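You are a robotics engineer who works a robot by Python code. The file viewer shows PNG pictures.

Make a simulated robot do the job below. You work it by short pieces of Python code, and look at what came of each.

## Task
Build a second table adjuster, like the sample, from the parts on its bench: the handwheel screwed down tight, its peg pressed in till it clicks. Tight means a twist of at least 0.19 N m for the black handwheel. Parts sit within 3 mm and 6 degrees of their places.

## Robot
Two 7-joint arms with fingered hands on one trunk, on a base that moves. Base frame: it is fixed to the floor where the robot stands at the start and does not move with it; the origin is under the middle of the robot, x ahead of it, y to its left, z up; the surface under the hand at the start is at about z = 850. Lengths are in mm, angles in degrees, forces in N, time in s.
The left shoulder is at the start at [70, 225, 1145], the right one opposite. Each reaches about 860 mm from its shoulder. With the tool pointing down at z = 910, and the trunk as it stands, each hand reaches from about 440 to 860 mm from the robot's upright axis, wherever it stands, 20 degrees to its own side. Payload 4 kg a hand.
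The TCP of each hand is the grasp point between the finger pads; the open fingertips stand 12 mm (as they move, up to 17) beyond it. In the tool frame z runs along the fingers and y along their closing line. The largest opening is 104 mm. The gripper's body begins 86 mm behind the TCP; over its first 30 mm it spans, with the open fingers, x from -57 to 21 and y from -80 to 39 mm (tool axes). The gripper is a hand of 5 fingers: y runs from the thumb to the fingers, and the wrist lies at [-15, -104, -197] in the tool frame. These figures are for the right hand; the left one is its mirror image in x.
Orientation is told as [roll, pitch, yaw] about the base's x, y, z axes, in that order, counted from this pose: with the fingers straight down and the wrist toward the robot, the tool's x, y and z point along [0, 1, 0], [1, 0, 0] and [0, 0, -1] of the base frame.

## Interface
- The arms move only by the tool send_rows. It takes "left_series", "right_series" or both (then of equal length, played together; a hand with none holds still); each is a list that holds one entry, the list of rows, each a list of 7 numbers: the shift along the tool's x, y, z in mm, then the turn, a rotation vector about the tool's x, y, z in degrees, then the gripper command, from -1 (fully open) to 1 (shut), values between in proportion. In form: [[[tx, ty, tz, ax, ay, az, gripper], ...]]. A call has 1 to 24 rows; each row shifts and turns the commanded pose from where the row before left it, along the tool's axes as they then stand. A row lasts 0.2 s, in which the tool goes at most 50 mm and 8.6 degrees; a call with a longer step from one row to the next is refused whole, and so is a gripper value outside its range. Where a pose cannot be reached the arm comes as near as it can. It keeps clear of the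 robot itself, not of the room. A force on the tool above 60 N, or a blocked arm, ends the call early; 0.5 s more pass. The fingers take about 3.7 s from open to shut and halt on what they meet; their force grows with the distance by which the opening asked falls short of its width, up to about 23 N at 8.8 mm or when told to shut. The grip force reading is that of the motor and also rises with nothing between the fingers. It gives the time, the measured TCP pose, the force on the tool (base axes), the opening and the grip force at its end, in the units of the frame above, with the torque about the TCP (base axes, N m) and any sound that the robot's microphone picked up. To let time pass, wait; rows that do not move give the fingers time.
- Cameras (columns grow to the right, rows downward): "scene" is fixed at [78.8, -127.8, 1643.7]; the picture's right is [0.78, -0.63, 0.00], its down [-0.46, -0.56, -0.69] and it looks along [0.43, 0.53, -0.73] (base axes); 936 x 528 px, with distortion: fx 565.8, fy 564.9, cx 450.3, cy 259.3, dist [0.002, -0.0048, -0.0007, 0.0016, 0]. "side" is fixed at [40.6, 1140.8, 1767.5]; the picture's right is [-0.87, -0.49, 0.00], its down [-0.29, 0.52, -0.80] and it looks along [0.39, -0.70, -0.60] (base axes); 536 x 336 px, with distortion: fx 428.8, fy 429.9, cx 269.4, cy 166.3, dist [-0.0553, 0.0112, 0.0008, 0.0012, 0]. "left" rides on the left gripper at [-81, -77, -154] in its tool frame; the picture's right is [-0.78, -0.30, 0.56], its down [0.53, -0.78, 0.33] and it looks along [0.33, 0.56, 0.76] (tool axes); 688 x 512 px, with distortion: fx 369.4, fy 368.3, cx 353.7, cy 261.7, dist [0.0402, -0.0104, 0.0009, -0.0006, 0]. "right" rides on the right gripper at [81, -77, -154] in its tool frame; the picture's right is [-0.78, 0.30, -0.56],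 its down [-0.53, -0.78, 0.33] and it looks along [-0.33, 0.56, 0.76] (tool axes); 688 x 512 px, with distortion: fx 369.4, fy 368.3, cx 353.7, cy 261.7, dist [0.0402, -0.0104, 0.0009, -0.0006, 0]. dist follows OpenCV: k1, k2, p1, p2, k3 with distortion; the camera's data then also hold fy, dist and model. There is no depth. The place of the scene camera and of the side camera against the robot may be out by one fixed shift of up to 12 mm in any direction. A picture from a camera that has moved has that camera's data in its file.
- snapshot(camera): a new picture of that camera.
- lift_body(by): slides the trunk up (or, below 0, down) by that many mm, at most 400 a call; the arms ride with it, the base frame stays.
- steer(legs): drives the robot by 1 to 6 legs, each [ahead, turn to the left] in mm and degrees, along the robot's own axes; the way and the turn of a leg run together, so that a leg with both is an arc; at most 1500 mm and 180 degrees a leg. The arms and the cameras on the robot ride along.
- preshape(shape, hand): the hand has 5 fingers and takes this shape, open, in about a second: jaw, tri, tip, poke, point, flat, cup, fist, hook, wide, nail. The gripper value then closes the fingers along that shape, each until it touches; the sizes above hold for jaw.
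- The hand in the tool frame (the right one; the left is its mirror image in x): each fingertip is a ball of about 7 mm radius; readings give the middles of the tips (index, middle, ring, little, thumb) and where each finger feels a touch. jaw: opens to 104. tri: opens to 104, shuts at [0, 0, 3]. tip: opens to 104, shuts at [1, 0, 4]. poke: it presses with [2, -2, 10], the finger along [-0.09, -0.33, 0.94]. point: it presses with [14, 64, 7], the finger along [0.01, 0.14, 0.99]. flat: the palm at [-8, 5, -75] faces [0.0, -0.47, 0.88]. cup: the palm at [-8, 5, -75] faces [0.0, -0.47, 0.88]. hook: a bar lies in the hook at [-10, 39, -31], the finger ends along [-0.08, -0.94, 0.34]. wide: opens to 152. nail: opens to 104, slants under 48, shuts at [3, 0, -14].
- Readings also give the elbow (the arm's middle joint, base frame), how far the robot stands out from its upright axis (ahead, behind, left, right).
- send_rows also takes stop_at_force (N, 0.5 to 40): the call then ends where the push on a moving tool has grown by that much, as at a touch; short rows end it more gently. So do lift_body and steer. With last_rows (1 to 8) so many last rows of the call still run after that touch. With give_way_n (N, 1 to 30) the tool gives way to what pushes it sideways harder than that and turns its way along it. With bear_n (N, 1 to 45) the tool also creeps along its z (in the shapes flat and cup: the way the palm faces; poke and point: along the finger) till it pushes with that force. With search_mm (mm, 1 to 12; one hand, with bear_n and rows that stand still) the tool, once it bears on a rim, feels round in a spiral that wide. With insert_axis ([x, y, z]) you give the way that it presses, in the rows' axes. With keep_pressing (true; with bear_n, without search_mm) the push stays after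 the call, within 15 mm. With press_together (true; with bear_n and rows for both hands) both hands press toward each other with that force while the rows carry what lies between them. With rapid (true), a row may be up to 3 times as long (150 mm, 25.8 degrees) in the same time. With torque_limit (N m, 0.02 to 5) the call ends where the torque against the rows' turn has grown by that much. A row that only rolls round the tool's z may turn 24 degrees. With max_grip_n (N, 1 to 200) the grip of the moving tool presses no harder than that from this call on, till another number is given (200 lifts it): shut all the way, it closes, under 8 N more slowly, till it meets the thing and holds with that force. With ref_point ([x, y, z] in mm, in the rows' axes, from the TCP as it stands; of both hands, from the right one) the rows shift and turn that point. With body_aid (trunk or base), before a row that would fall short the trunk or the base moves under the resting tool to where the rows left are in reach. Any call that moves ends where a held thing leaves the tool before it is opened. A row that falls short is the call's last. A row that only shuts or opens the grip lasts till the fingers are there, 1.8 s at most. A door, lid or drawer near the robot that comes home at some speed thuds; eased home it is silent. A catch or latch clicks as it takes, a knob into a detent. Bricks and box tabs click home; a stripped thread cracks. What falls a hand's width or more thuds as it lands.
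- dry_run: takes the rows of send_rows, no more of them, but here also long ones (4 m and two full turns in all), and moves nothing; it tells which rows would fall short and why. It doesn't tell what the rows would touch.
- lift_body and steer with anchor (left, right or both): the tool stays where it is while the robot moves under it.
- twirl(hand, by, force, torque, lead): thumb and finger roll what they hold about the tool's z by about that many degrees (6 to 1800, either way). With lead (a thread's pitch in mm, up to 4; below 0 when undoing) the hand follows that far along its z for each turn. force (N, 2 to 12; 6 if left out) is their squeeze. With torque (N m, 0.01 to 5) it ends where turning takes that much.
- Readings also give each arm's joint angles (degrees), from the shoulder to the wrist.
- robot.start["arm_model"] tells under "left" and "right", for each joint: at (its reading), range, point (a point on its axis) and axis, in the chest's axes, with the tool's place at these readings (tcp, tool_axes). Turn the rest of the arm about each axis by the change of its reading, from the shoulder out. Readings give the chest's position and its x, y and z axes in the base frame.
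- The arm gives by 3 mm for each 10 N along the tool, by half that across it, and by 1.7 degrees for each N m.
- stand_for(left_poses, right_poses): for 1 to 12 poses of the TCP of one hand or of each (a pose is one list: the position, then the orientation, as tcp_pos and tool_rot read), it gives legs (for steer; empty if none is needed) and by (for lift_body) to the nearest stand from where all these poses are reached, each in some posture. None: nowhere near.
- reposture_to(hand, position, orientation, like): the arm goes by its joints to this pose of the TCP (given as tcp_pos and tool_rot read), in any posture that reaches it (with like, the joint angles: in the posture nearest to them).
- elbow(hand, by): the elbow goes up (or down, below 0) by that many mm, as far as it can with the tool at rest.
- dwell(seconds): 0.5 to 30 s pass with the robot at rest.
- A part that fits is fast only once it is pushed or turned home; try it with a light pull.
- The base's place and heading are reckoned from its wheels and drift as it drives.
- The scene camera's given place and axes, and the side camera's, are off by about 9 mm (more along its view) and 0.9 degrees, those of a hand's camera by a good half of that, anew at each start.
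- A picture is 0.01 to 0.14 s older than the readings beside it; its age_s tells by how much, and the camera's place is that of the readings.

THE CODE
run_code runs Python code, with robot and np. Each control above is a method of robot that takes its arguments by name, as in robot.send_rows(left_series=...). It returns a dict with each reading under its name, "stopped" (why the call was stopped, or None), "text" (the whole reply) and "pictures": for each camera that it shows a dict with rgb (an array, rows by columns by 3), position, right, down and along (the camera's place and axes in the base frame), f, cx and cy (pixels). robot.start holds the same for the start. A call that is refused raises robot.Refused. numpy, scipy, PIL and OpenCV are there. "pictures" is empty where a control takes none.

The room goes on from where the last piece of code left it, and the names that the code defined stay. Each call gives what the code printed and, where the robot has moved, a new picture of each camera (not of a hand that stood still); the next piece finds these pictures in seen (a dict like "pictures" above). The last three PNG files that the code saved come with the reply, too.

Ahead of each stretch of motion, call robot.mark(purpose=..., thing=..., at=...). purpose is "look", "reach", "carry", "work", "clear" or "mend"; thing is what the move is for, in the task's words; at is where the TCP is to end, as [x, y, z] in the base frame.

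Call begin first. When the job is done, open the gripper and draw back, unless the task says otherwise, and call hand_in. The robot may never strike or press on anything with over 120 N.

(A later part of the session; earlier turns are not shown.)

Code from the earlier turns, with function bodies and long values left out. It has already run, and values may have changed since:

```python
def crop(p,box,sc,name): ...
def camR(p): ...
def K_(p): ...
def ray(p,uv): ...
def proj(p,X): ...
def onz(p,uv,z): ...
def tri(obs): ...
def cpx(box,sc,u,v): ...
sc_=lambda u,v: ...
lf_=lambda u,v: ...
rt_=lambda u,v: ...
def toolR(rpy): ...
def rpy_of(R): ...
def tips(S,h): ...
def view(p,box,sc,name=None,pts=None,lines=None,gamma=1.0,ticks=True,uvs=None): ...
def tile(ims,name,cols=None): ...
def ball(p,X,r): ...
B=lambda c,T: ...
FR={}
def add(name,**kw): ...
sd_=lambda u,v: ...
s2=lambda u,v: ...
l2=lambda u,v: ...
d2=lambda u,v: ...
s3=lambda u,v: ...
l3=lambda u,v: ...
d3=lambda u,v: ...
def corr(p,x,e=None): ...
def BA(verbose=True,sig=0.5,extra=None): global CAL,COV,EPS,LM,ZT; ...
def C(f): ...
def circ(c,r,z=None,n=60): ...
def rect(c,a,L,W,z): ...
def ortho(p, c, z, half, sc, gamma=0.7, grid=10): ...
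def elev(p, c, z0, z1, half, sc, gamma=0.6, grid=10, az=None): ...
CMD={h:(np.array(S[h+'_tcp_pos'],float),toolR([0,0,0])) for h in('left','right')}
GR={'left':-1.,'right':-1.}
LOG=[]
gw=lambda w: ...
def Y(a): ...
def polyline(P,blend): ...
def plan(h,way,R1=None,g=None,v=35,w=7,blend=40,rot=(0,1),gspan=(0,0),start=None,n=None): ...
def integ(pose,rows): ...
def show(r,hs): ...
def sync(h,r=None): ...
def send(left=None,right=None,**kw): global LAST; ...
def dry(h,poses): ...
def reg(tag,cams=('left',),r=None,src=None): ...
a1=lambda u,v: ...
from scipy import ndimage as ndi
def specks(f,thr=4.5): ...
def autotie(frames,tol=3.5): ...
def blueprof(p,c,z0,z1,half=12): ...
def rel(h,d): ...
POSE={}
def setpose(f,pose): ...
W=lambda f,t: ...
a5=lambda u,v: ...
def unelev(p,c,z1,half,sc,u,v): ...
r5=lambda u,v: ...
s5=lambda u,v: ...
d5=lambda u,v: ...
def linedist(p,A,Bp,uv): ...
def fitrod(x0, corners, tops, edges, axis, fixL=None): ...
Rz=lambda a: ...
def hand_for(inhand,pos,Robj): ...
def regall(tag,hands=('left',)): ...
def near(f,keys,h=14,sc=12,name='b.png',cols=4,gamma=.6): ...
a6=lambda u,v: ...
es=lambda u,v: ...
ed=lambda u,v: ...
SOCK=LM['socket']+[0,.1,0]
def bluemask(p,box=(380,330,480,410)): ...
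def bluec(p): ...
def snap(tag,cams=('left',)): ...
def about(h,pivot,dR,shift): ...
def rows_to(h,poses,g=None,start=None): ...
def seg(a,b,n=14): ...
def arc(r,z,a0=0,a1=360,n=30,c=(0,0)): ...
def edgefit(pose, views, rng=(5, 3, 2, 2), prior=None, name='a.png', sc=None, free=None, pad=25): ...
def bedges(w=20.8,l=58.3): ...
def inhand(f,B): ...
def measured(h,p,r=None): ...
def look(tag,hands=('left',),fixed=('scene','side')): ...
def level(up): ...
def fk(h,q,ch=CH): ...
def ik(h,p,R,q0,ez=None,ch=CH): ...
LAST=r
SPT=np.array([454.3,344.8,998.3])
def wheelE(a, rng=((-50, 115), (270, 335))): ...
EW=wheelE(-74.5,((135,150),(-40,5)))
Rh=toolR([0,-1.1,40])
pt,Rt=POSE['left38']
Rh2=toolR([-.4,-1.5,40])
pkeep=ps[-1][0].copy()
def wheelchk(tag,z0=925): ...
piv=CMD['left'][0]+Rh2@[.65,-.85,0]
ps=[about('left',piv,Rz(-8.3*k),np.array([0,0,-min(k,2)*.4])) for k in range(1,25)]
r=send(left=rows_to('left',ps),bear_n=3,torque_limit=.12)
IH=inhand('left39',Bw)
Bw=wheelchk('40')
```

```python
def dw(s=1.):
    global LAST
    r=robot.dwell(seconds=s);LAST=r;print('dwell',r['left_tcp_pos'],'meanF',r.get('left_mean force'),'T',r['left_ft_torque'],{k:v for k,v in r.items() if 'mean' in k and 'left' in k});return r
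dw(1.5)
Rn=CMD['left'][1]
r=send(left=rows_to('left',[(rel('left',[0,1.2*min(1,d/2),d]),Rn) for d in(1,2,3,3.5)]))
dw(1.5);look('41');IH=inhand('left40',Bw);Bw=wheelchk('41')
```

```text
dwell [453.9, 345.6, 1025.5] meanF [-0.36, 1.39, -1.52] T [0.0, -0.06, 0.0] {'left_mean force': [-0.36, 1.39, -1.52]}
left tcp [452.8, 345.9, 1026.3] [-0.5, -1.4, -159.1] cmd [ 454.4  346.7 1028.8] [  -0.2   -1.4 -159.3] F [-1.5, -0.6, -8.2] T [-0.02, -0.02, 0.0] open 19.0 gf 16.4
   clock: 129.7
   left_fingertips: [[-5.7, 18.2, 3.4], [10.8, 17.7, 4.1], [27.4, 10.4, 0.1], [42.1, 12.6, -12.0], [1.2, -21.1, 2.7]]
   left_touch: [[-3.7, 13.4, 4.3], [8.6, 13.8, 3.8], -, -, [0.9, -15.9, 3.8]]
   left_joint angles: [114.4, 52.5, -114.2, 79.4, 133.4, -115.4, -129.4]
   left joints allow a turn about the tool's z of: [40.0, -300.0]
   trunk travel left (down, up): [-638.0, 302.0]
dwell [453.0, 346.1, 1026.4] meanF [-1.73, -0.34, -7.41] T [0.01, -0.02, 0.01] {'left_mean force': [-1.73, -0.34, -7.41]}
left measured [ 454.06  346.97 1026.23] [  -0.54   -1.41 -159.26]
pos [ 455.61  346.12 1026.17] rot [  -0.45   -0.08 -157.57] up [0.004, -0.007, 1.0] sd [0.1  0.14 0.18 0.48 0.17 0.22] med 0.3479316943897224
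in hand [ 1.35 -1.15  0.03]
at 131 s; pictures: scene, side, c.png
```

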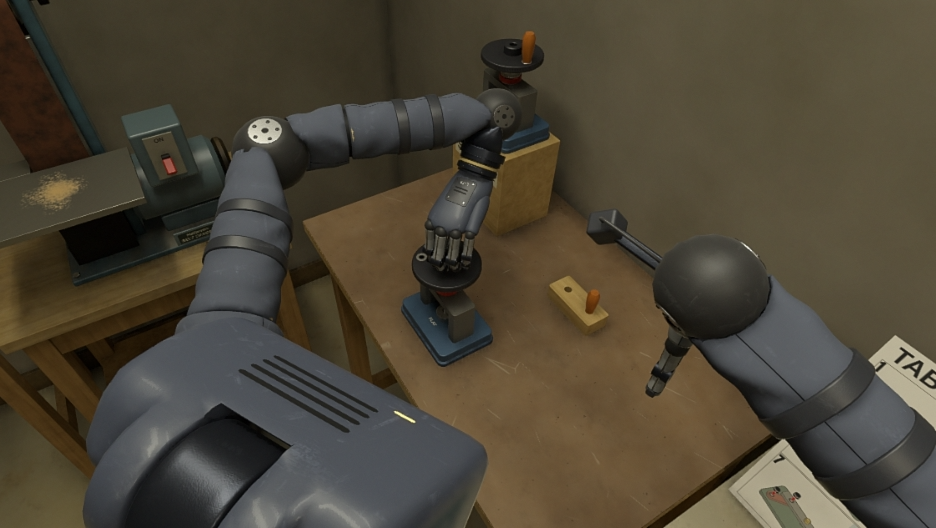

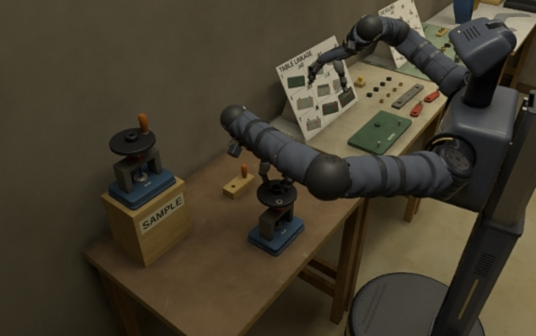

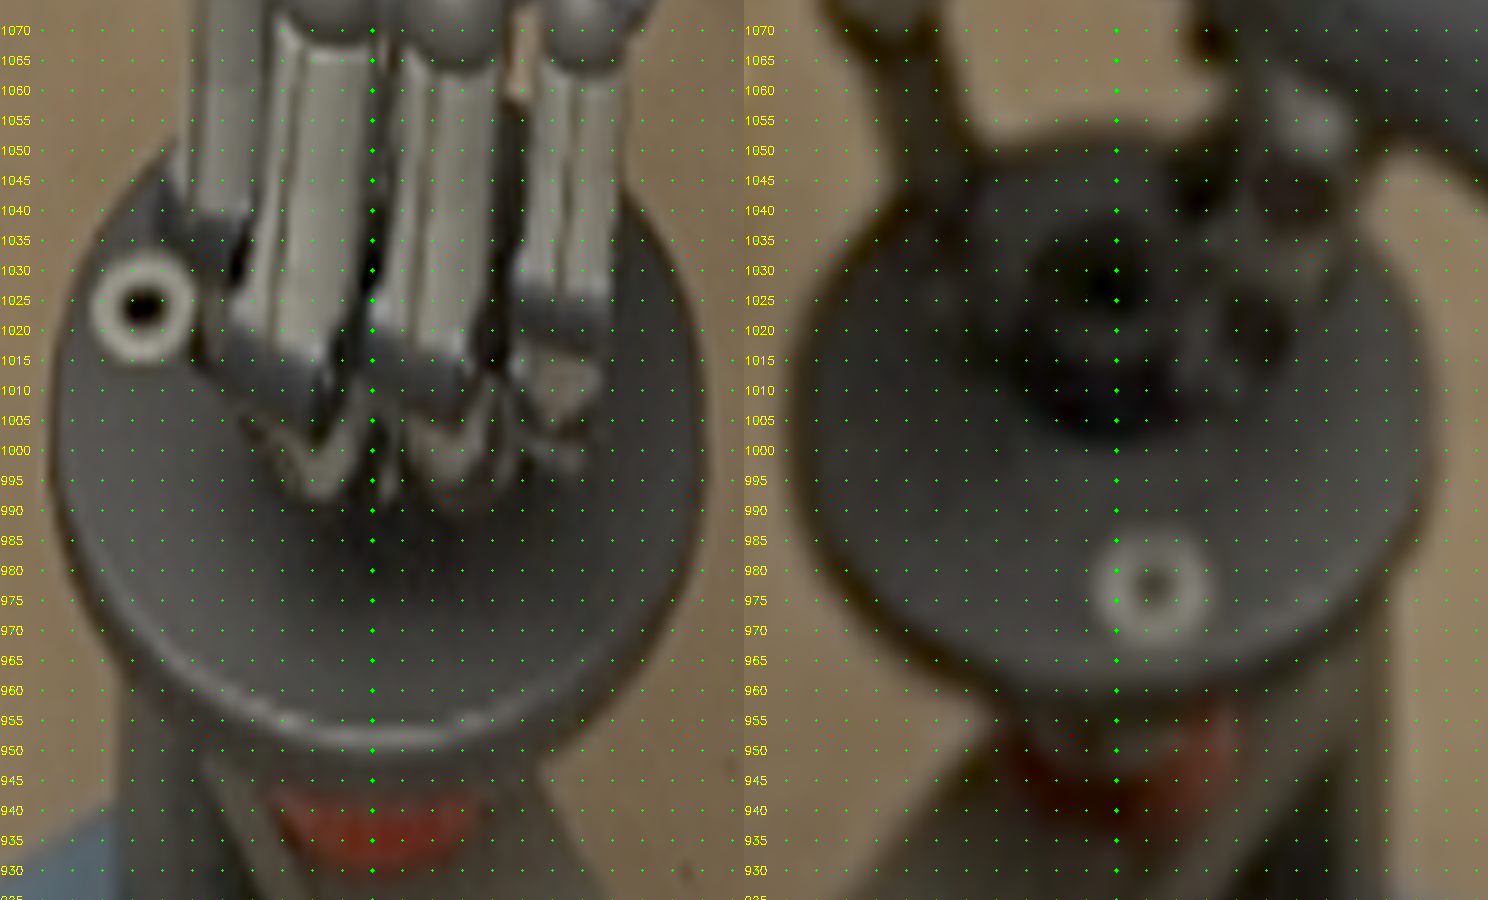

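```python
robot.mark(purpose='work',thing='black handwheel',at=[455,345,1027])
r=send(left=rows_to('left',[(rel('left',[-.5,-.3,-1.5]),Rn),(rel('left',[-.7,-.5,-2.5]),Rn)])+[[0,0,0,0,0,0,gw(48)]])
if r['left_opening']>42:
    rows=plan('left',[rel('left',[0,0,16]),[455.2,345.6,1044]],Y(-30),v=8,w=8.3,blend=3,rot=(.12,1))
    r=send(left=rows)
    r=robot.preshape(shape='tip',hand='left');LAST=r;GR['left']=-1.;show(r,['left'])
    snap('42',('left','scene','side'));print(measured('left',FR['left42'][1])[0])
    tile([elev(C(f+'42'),SOCK,925,1075,62,6,.6,grid=5) for f in('scene','side')],'c.png')
```

```text
left tcp [453.8, 345.7, 1025.8] [-0.6, -1.3, -159.3] cmd [ 453.7  346.2 1026.3] [  -0.2   -1.4 -159.3] F [0.5, 1.3, 2.1] T [0.02, -0.03, 0.03] open 47.7 gf 0.0
   clock: 133.4
   left_fingertips: [[-5.3, 31.4, 4.2], [11.2, 30.1, 4.3], [27.2, 31.1, -0.4], [41.3, 34.1, -11.6], [0.5, -33.5, 2.6]]
   left_touch: [-, -, -, -, [-4.6, -37.7, 12.3]]
   left_joint angles: [114.2, 52.5, -114.1, 79.5, 133.3, -115.2, -129.3]
   left joints allow a turn about the tool's z of: [40.0, -300.0]
   trunk travel left (down, up): [-638.0, 302.0]
left tcp [455.3, 346.2, 1043.0] [-0.3, 0.1, -29.5] cmd [ 455.2  345.6 1044. ] [  0.   0. -30.] F [0.3, 0.1, 0.4] T [0.0, -0.03, -0.01] open 47.2 gf 0.1
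   clock: 137.9
   left_fingertips: [[-5.3, 31.4, 4.2], [11.2, 30.1, 4.3], [27.1, 32.0, 0.3], [41.3, 34.1, -11.6], [0.0, -31.5, 2.8]]
   left_joint angles: [134.8, 85.8, -117.9, 117.2, 99.3, -66.6, 2.4]
   left joints allow a turn about the tool's z of: [170.0, -170.0]
   trunk travel left (down, up): [-638.0, 302.0]
left tcp [455.1, 346.1, 1042.9] [-0.3, 0.1, -29.6] cmd [ 455.2  345.6 1044. ] [  0.   0. -30.] F [0.5, 0.9, 0.2] T [-0.02, -0.01, -0.02] open 92.7 gf 0.0
   clock: 138.8
   left_fingertips: [[-1.6, 58.6, 2.7], [8.8, -2.9, -43.1], [26.3, -7.9, -50.0], [37.5, -9.3, -57.9], [0.4, -58.1, 1.9]]
   left_joint angles: [134.8, 85.9, -117.9, 117.2, 99.3, -66.6, 2.3]
   trunk travel left (down, up): [-638.0, 302.0]
[ 454.77  345.92 1043.47]
at 139 s; pictures: scene, left, side, c.png
```

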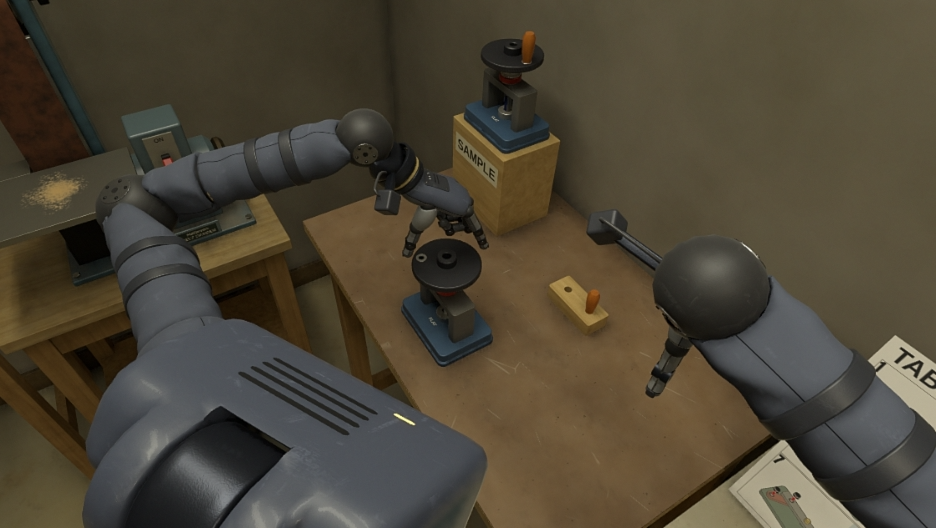

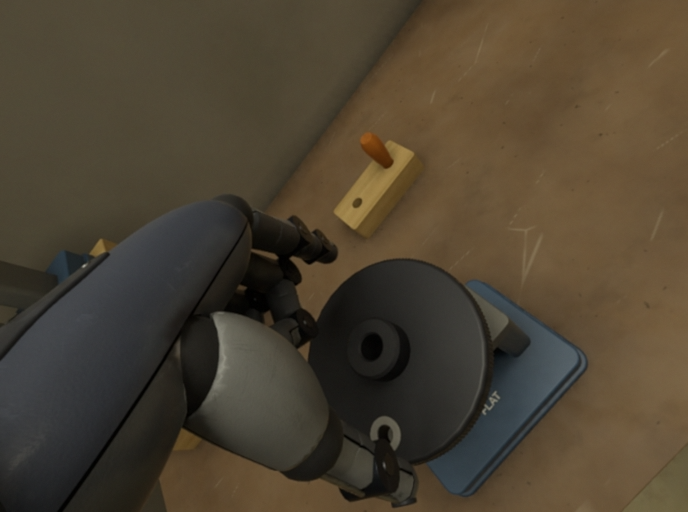

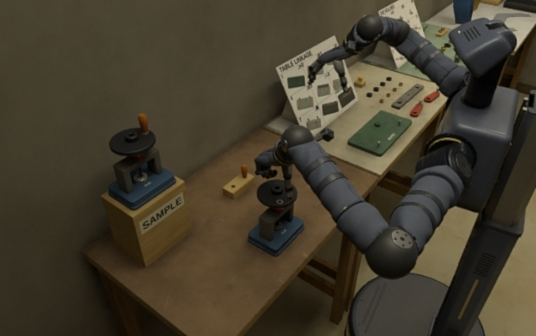

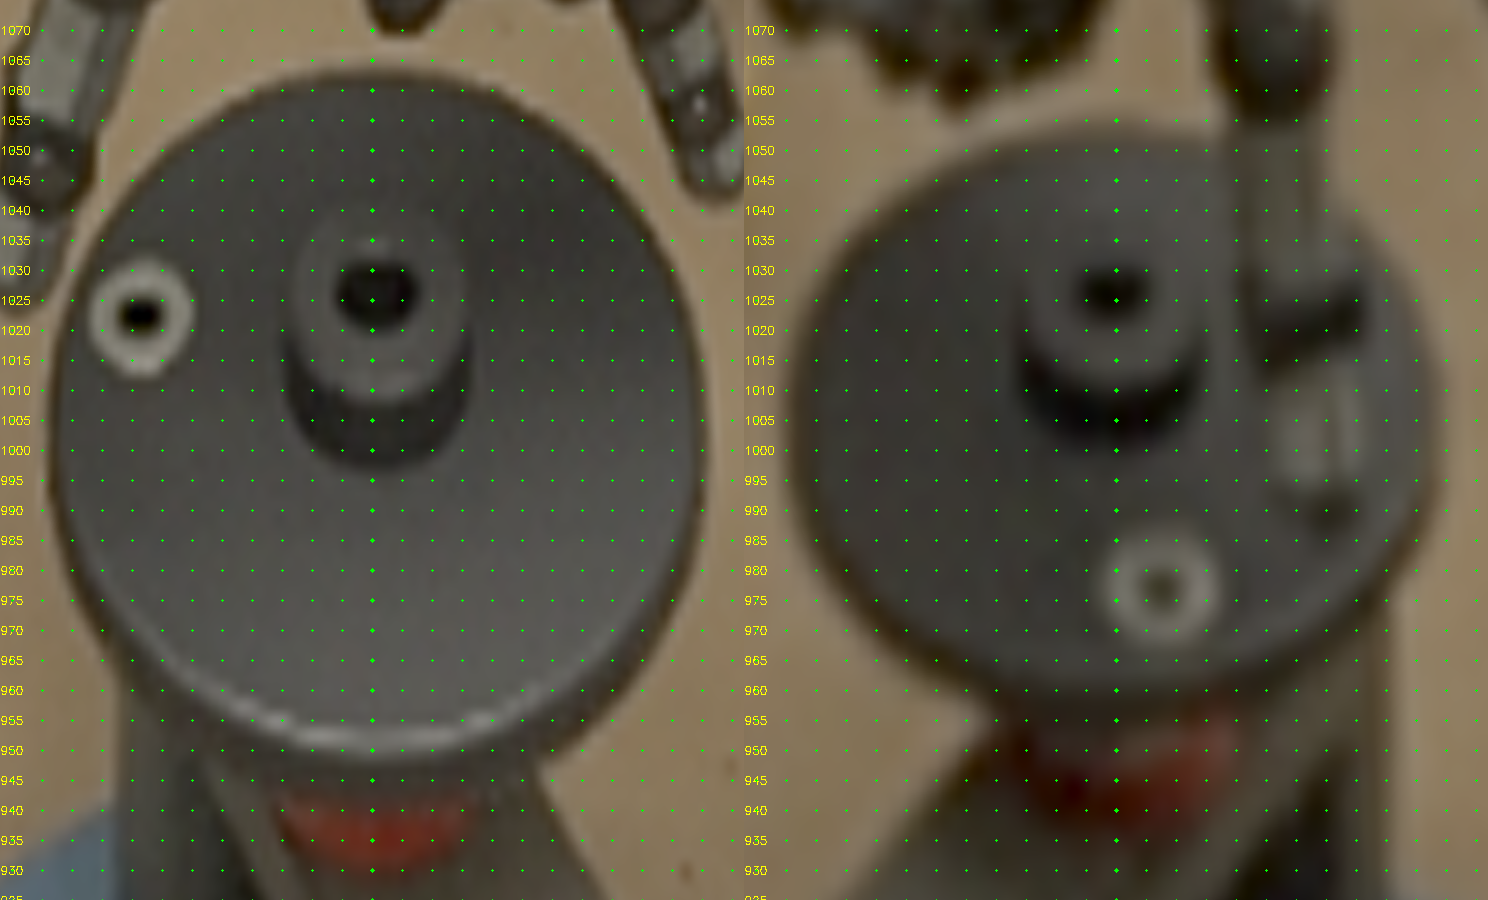

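```python
def ringangle(f,z,c=SPT):
    p=C(f);g=p['rgb'].astype(float).mean(2);best=None
    for a in np.arange(0,360,1.):
        q=np.array([c[0]+41*np.cos(np.radians(a)),c[1]+41*np.sin(np.radians(a)),z-12.3])
        s=0
        for rr,w in((6.6,1),(11.5,-1)):
            uv=proj(p,circ(q,rr,n=16));s+=w*ndi.map_coordinates(g,[uv[:,1],uv[:,0]],order=1).mean()
        if best is None or s>best[0]:best=(s,a)
    return best
def wheelz(tag,z,name='a.png'):
    Es=[arc(6.5,-.4,0,350,20),arc(54.4,-14.3,-20,125,30)]
    B=edgefit((np.array([454.3,344.7,z]),np.eye(3)),[(C('scene'+tag),Es),(C('side'+tag),[arc(6.3,-.4,0,350,12),arc(54.4,-14.3,215,300,20)])],rng=(2.5,2,2),free=[0,1,2],name=name,pad=30)
    print('ring',ringangle('scene'+tag,B[0][2]),ringangle('left'+tag,B[0][2]));return B
B=wheelz('42',1026)
Bl=edgefit((B[0],Rz(-30)),[(C('left42'),[arc(6.5,-.4,0,350,24),arc(54.3,-14.3,-40,75,30)])],rng=(4,3,2),free=[0,1],name='b.png');print(inhand('left42',Bl)[0])
```

```text
pos [ 454.57  345.08 1025.05] rot [0. 0. 0.] up [0.0, 0.0, 1.0] sd [0.2  0.2  0.23] med 0.28184455108174333
ring (np.float64(51.7244860371285), np.float64(128.0)) (np.float64(42.249432675445824), np.float64(129.0))
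pos [ 455.71  345.24 1025.05] rot [  0.   0. -30.] up [0.0, 0.0, 1.0] sd [0.06 0.09] med 0.3757986040531559
[-0.06  0.62 18.95]
at 139 s; pictures: a.png, b.png
```

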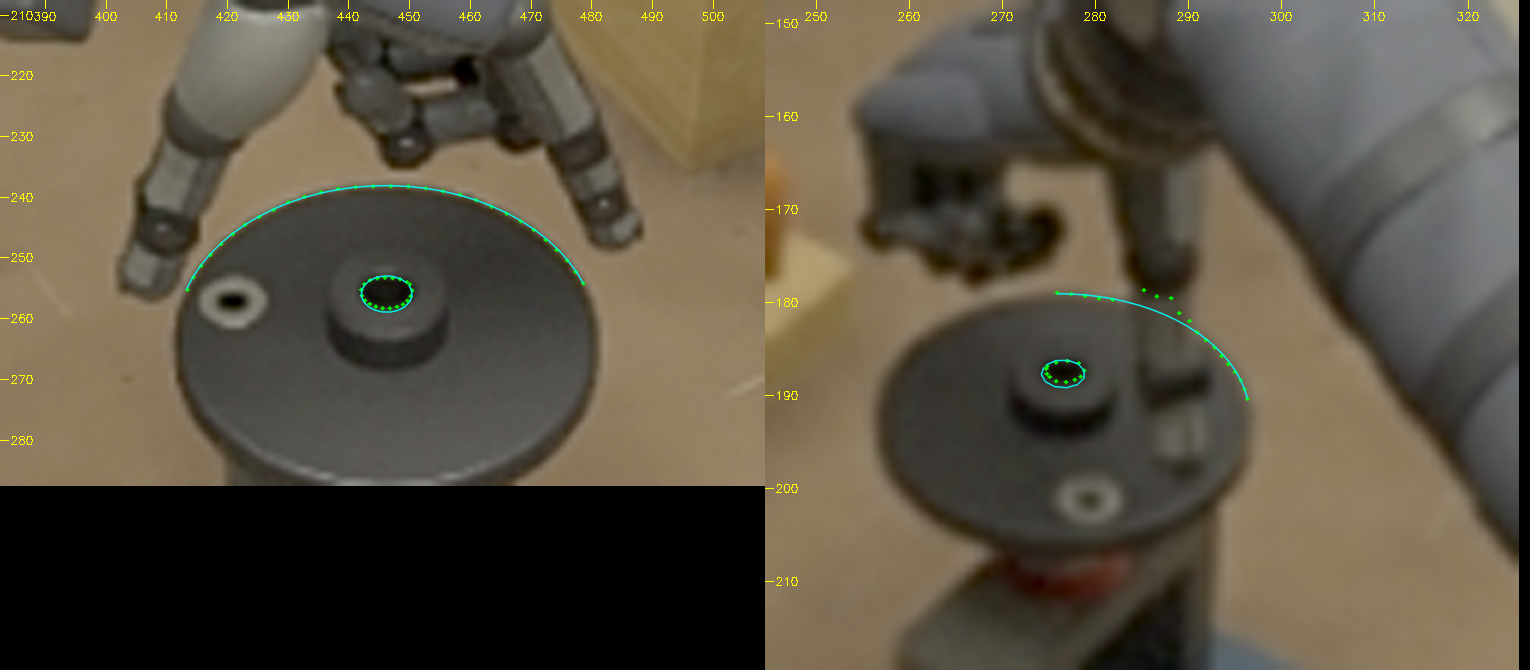

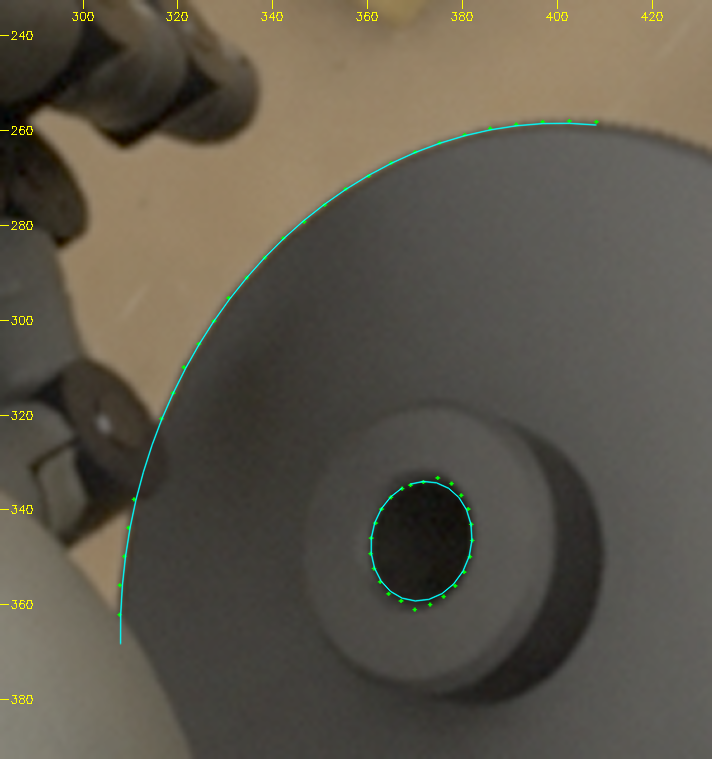

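```python
r=send(left=plan('left',[rel('left',[0,0,-17.3])],g=gw(46),v=4,n=7)+[[0,0,0,0,0,0,gw(41)]])
def tw(**kw):
    global LAST
    r=robot.twirl(hand='left',**kw);LAST=r;LOG.append(r);sync('left');GR['left']=gw(r['left_opening']);print('stopped:',r['stopped']);show(r,['left']);return r
r=tw(by=360,force=6,torque=.1,lead=1.75)
look('43');B=wheelz('43',1023.5)
```

```text
left tcp [455.0, 346.4, 1025.4] [-0.3, 0.1, -29.6] cmd [ 455.2  345.6 1026.7] [  0.   0. -30.] F [-0.2, 0.3, 0.1] T [0.0, -0.03, 0.05] open 40.3 gf 0.1
   clock: 142.2
   left_fingertips: [[-0.1, 27.5, 4.2], [9.1, -4.0, -47.2], [24.9, -7.2, -55.5], [35.7, -8.2, -61.8], [0.0, -28.1, 2.5]]
   left_joint angles: [132.8, 86.7, -118.7, 118.0, 97.7, -64.4, 2.1]
   left joints allow a turn about the tool's z of: [170.0, -170.0]
   trunk travel left (down, up): [-638.0, 302.0]
stopped: None
left tcp [454.2, 345.5, 1024.6] [-0.3, 0.1, -29.6] cmd [ 454.2  345.5 1024.6] [ -0.3   0.1 -29.6] F [0.1, -0.1, 0.3] T [-0.03, -0.01, 0.05] open 33.9 gf 0.1
   clock: 168.9
   left_mean force: [0.25, 0.06, 0.17]
   left_fingertips: [[-0.6, 24.2, 3.9], [7.7, -2.6, -50.2], [24.5, -6.8, -57.4], [36.9, -6.4, -65.8], [1.0, -26.2, 2.7]]
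   left_joint angles: [132.6, 86.8, -118.8, 118.2, 97.5, -64.2, 2.2]
   trunk travel left (down, up): [-638.0, 302.0]
   fingers rolled: 359.0
   strokes: 12
left measured [ 454.46  345.39 1024.99] [ -0.29   0.09 -29.7 ]
pos [ 454.69  345.47 1022.56] rot [0. 0. 0.] up [0.0, 0.0, 1.0] sd [0.21 0.22 0.25] med 0.3244283152751093
ring (np.float64(7.912617189537894), np.float64(7.0)) (np.float64(35.674398603542905), np.float64(8.0))
at 169 s; pictures: scene, left, side, a.png
```

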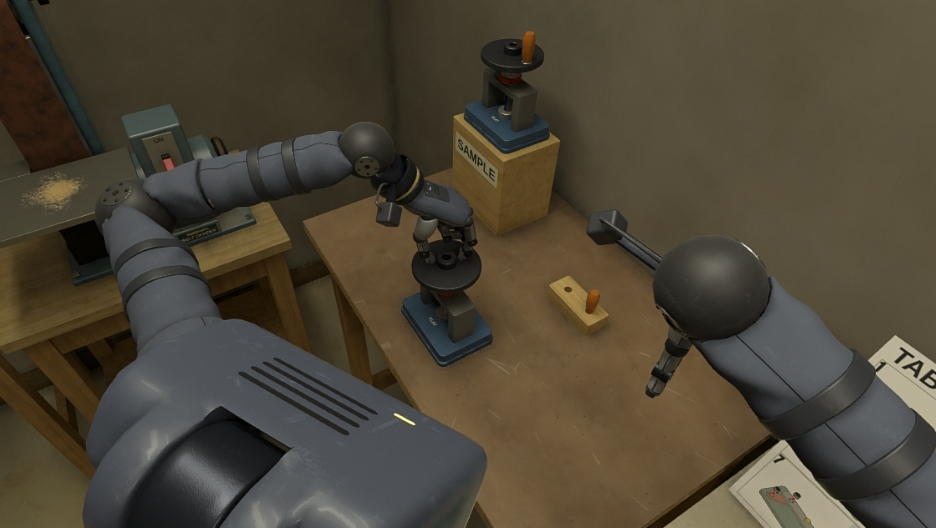

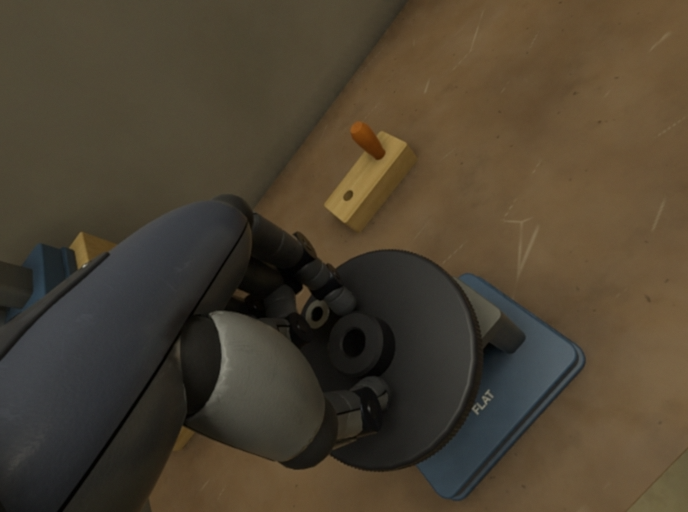

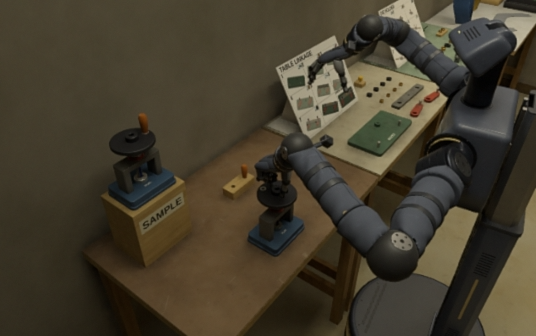

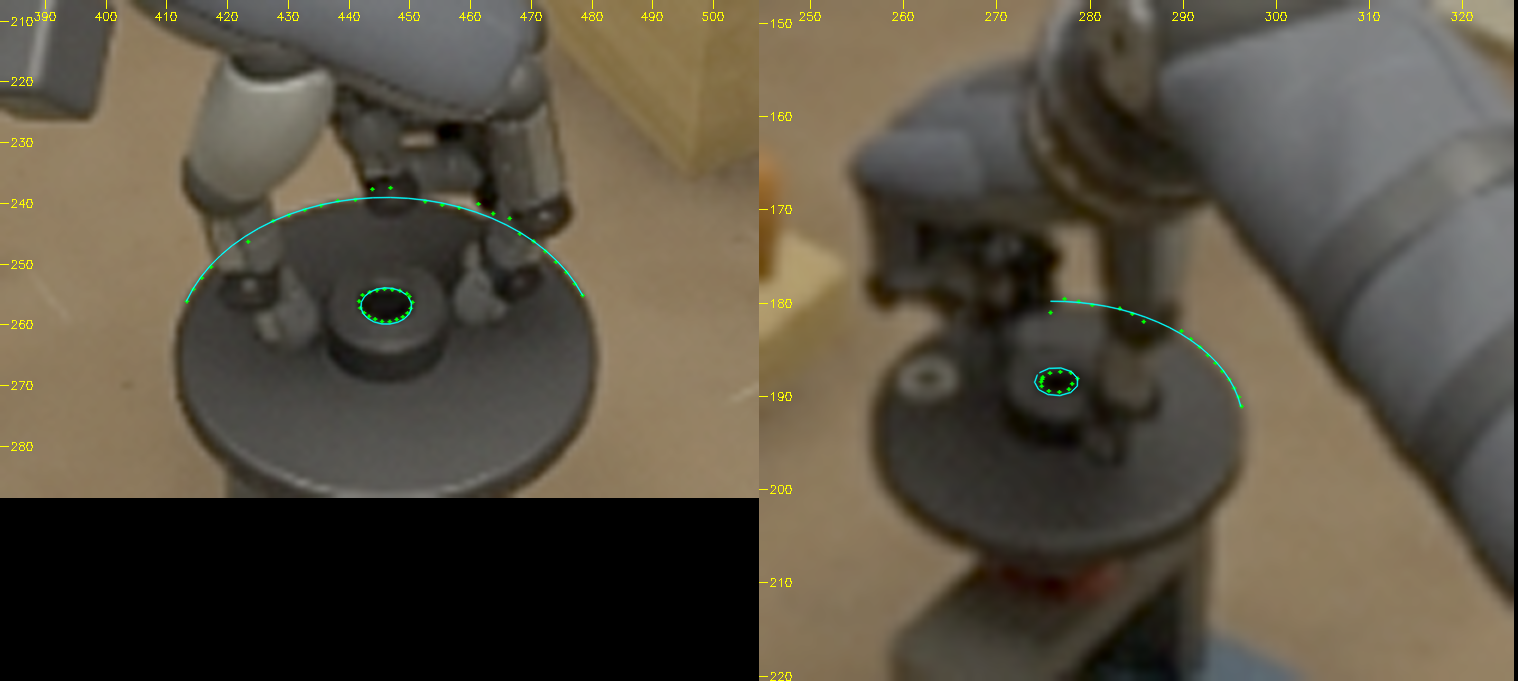

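```python
r=tw(by=600,force=6,torque=.1,lead=2.5)
look('44');B=wheelz('44',1019.5)
```

```text
stopped: None
left tcp [455.1, 346.4, 1019.9] [-0.3, 0.1, -29.6] cmd [ 455.1  346.4 1019.9] [ -0.3   0.1 -29.6] F [0.3, -0.2, -0.4] T [-0.03, -0.02, 0.04] open 35.3 gf 0.1
   clock: 205.1
   left_mean force: [0.36, -0.24, 0.06]
   left_fingertips: [[-1.9, 24.4, 3.7], [8.1, -4.2, -50.9], [24.8, -5.9, -58.7], [35.7, -7.8, -64.8], [1.7, -26.3, 3.2]]
   left_joint angles: [132.2, 86.9, -119.0, 118.4, 97.1, -63.7, 2.1]
   trunk travel left (down, up): [-638.0, 302.0]
   fingers rolled: 597.0
   strokes: 17
left measured [ 454.98  345.41 1021.1 ] [ -0.28   0.07 -29.67]
pos [ 454.55  345.43 1018.39] rot [0. 0. 0.] up [0.0, 0.0, 1.0] sd [0.23 0.23 0.26] med 0.5078497484414224
ring (np.float64(66.39060186186907), np.float64(304.0)) (np.float64(73.60484810569149), np.float64(303.0))
at 205 s; pictures: scene, left, side, a.png
```

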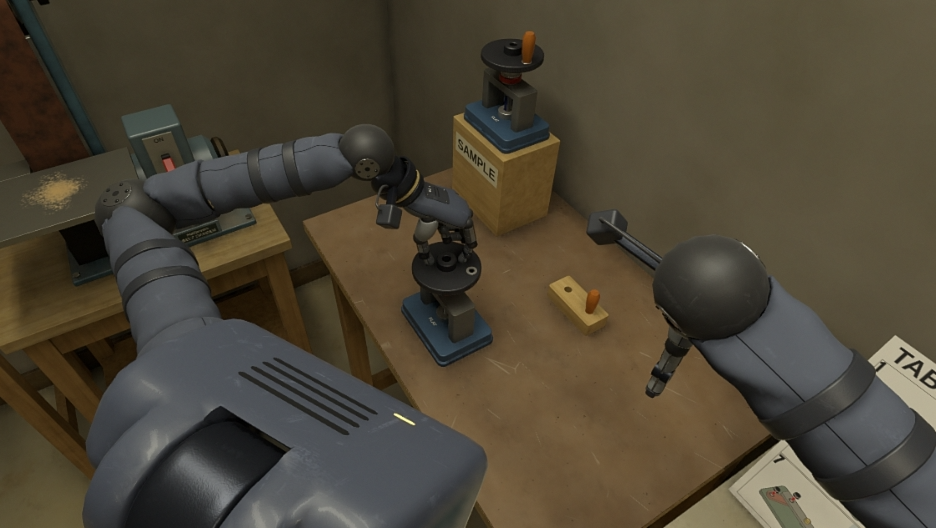

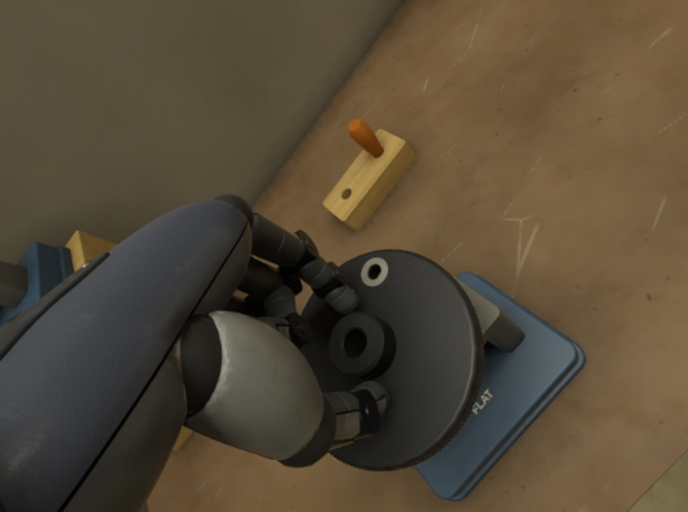

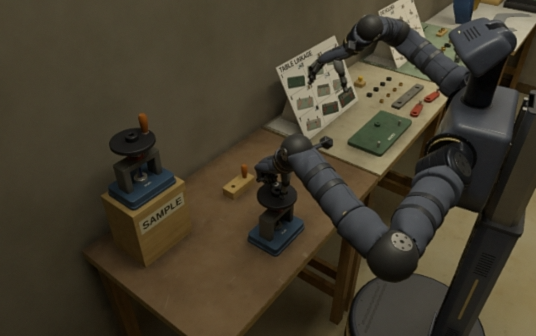

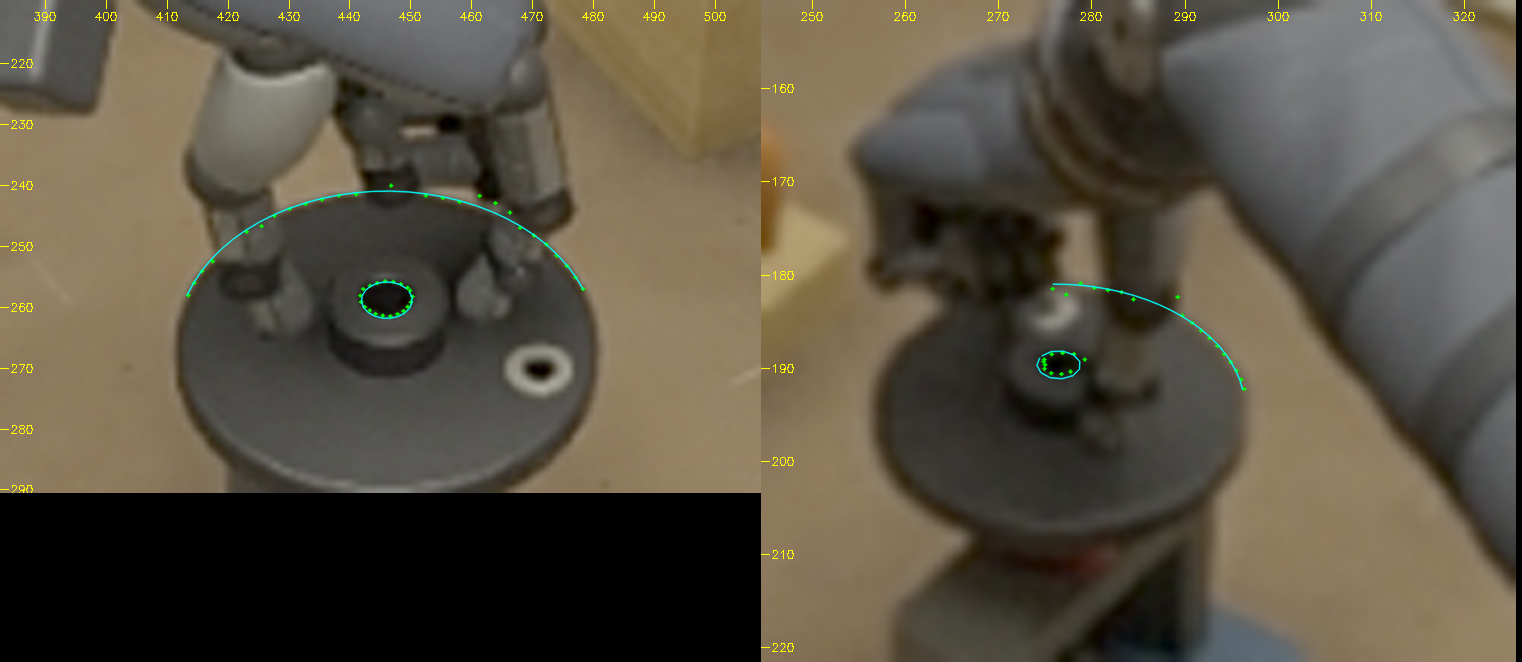

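```python
r=tw(by=760,force=6,torque=.1,lead=2.6)
print(r['text'][-300:])
look('45');B=wheelz('45',r['left_tcp_pos'][2]-2)
```

```text
stopped: the twist at the wrist rose to the torque asked for
left tcp [455.5, 345.6, 1019.1] [-0.3, 0.3, -61.1] cmd [ 455.5  345.6 1019.1] [ -0.3   0.3 -61.1] F [0.3, -0.5, -0.4] T [-0.04, -0.02, 0.01] open 37.0 gf 0.0
   clock: 247.3
   left_mean force: [-0.15, 0.09, -0.09]
   left_fingertips: [[0.0, 25.8, 4.4], [8.7, -3.9, -48.7], [24.5, -8.0, -58.3], [35.2, -7.7, -62.6], [-0.8, -26.9, 3.3]]
   left_joint angles: [124.9, 81.6, -115.3, 105.8, 120.4, -68.7, -40.3]
   trunk travel left (down, up): [-637.0, 303.0]
   fingers rolled: 481.0
   strokes: 15
   stopped: the twist at the wrist rose to the torque asked for
.0, 303.0]
robot x, y, heading: [-2.4, -1.5, -0.1]
stands out: [554.0, 270.0, 615.0, 404.0]
chest position: [-0.4, 0.8, 1141.4]
chest axes: [[1.0, 0.0, -0.0001], [0.0, 1.0, -0.0001], [0.0001, 0.0001, 1.0]]
fingers rolled: 481.0
strokes: 15
stopped: the twist at the wrist rose to the torque asked for
left measured [ 455.28  345.68 1019.57] [ -0.24   0.25 -61.12]
pos [ 455.48  346.37 1015.34] rot [0. 0. 0.] up [0.0, 0.0, 1.0] sd [0.32 0.38 0.47] med 0.4216660371879976
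ring (np.float64(35.87591220207646), np.float64(322.0)) (np.float64(26.827262580520337), np.float64(323.0))
at 247 s; pictures: scene, left, side, a.png
```

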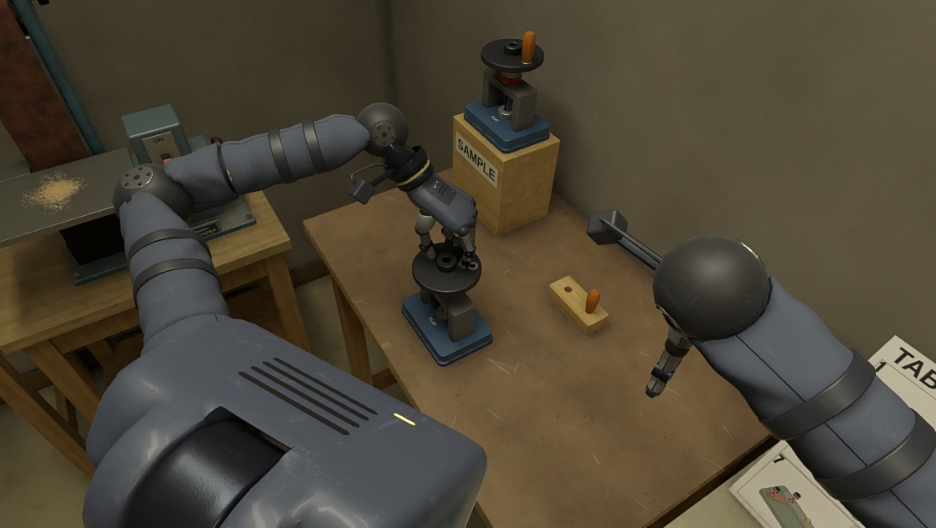

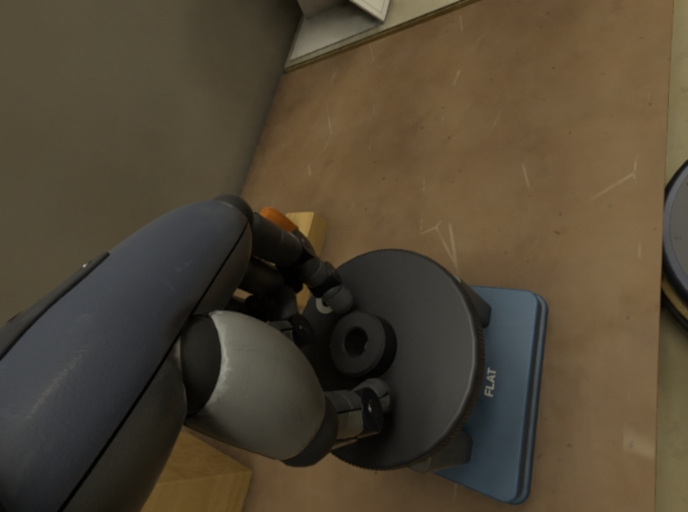

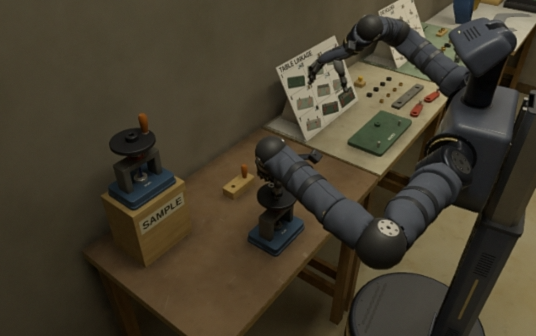

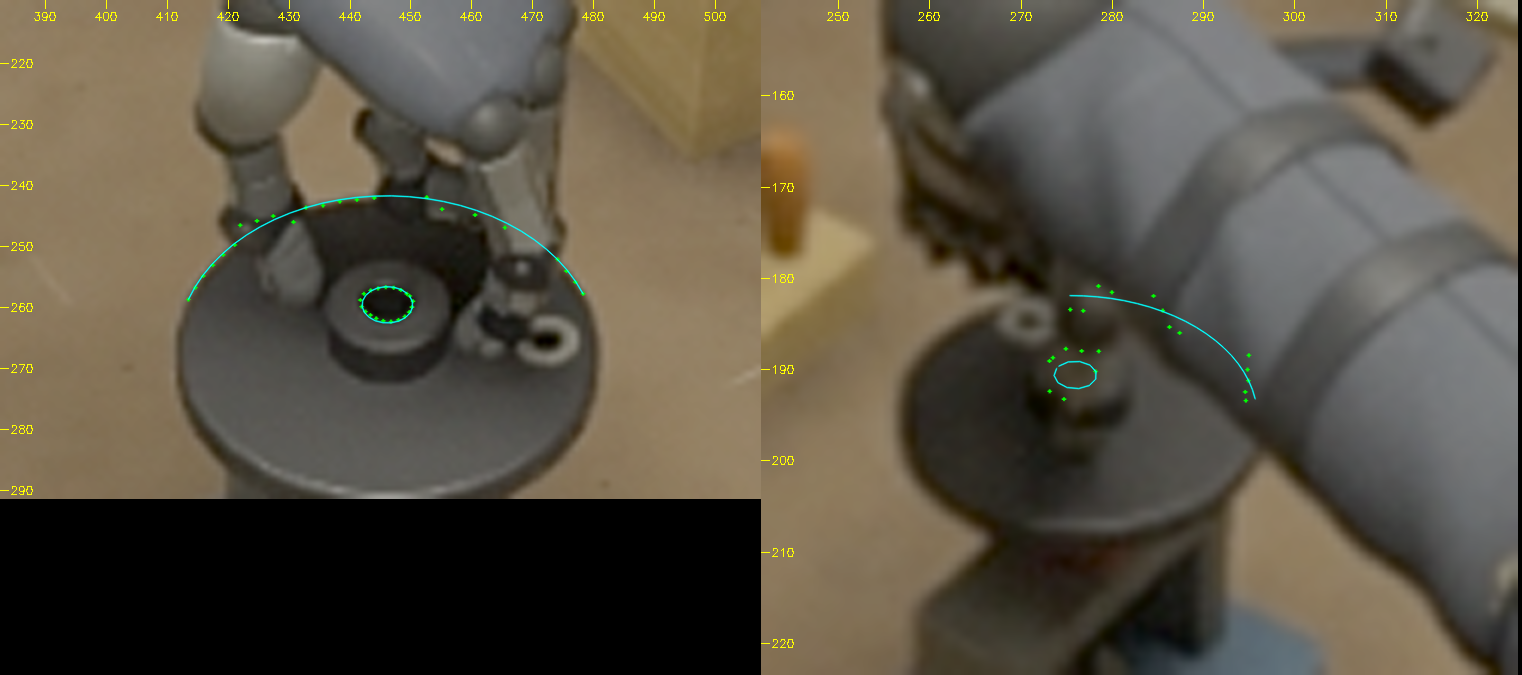

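```python
r=send(left=[[0,0,1.5,0,0,0,GR['left']],[0,0,0,0,0,0,1.]],max_grip_n=200)
snap('46',('left','scene'));print(ringangle('scene46',1017),ringangle('left46',1017))
r=send(left=[[0,0,0,0,0,2.,1.]]*20,torque_limit=.27)
snap('47',('left','scene'));print(ringangle('scene47',1017),ringangle('left47',1017))
tile([view(C(f),(290,235,490,490),3.8,gamma=.5) for f in('left46','left47')],'b.png')
```

```text
left tcp [455.3, 346.0, 1017.5] [-0.2, 0.0, -60.8] cmd [ 455.49  345.6  1017.6 ] [ -0.3   0.3 -61.1] F [2.1, 0.7, -0.9] T [-0.03, -0.06, 0.09] open 25.1 gf 23.0
   clock: 249.0
   left_fingertips: [[-1.4, 20.0, 3.9], [8.5, -3.2, -55.2], [25.2, -6.5, -63.4], [35.5, -7.8, -67.5], [-1.2, -20.1, 3.3]]
   left_touch: [[-2.0, 17.8, 4.0], -, -, -, [0.9, -15.2, 3.1]]
   left_joint angles: [124.8, 81.8, -115.3, 105.9, 120.2, -68.5, -40.3]
   left joints allow a turn about the tool's z of: [140.0, -200.0]
   trunk travel left (down, up): [-637.0, 303.0]
(np.float64(51.87928056875488), np.float64(319.0)) (np.float64(11.968361738851456), np.float64(337.0))
left tcp [459.9, 343.8, 1017.6] [0.2, -0.3, -100.7] cmd [ 455.49  345.6  1017.6 ] [  -0.42    0.04 -101.1 ] F [9.5, -3.2, 0.4] T [-0.02, -0.07, 0.24] open 24.1 gf 22.3
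   clock: 255.1
   left_fingertips: [[-1.4, 18.6, 4.7], [8.5, -1.4, -58.8], [25.1, -3.0, -64.9], [37.4, -5.0, -71.2], [-1.2, -20.1, 3.3]]
   left_touch: [[-2.8, 16.0, 4.7], -, -, -, [-2.0, -15.0, 2.5]]
   left_joint angles: [117.7, 69.4, -113.4, 90.1, 136.2, -87.0, -81.9]
   left joints allow a turn about the tool's z of: [100.0, -240.0]
   trunk travel left (down, up): [-637.0, 303.0]
(np.float64(59.1195313648434), np.float64(295.0)) (np.float64(10.516464607679218), np.float64(307.0))
at 255 s; pictures: scene, left, side, b.png
```

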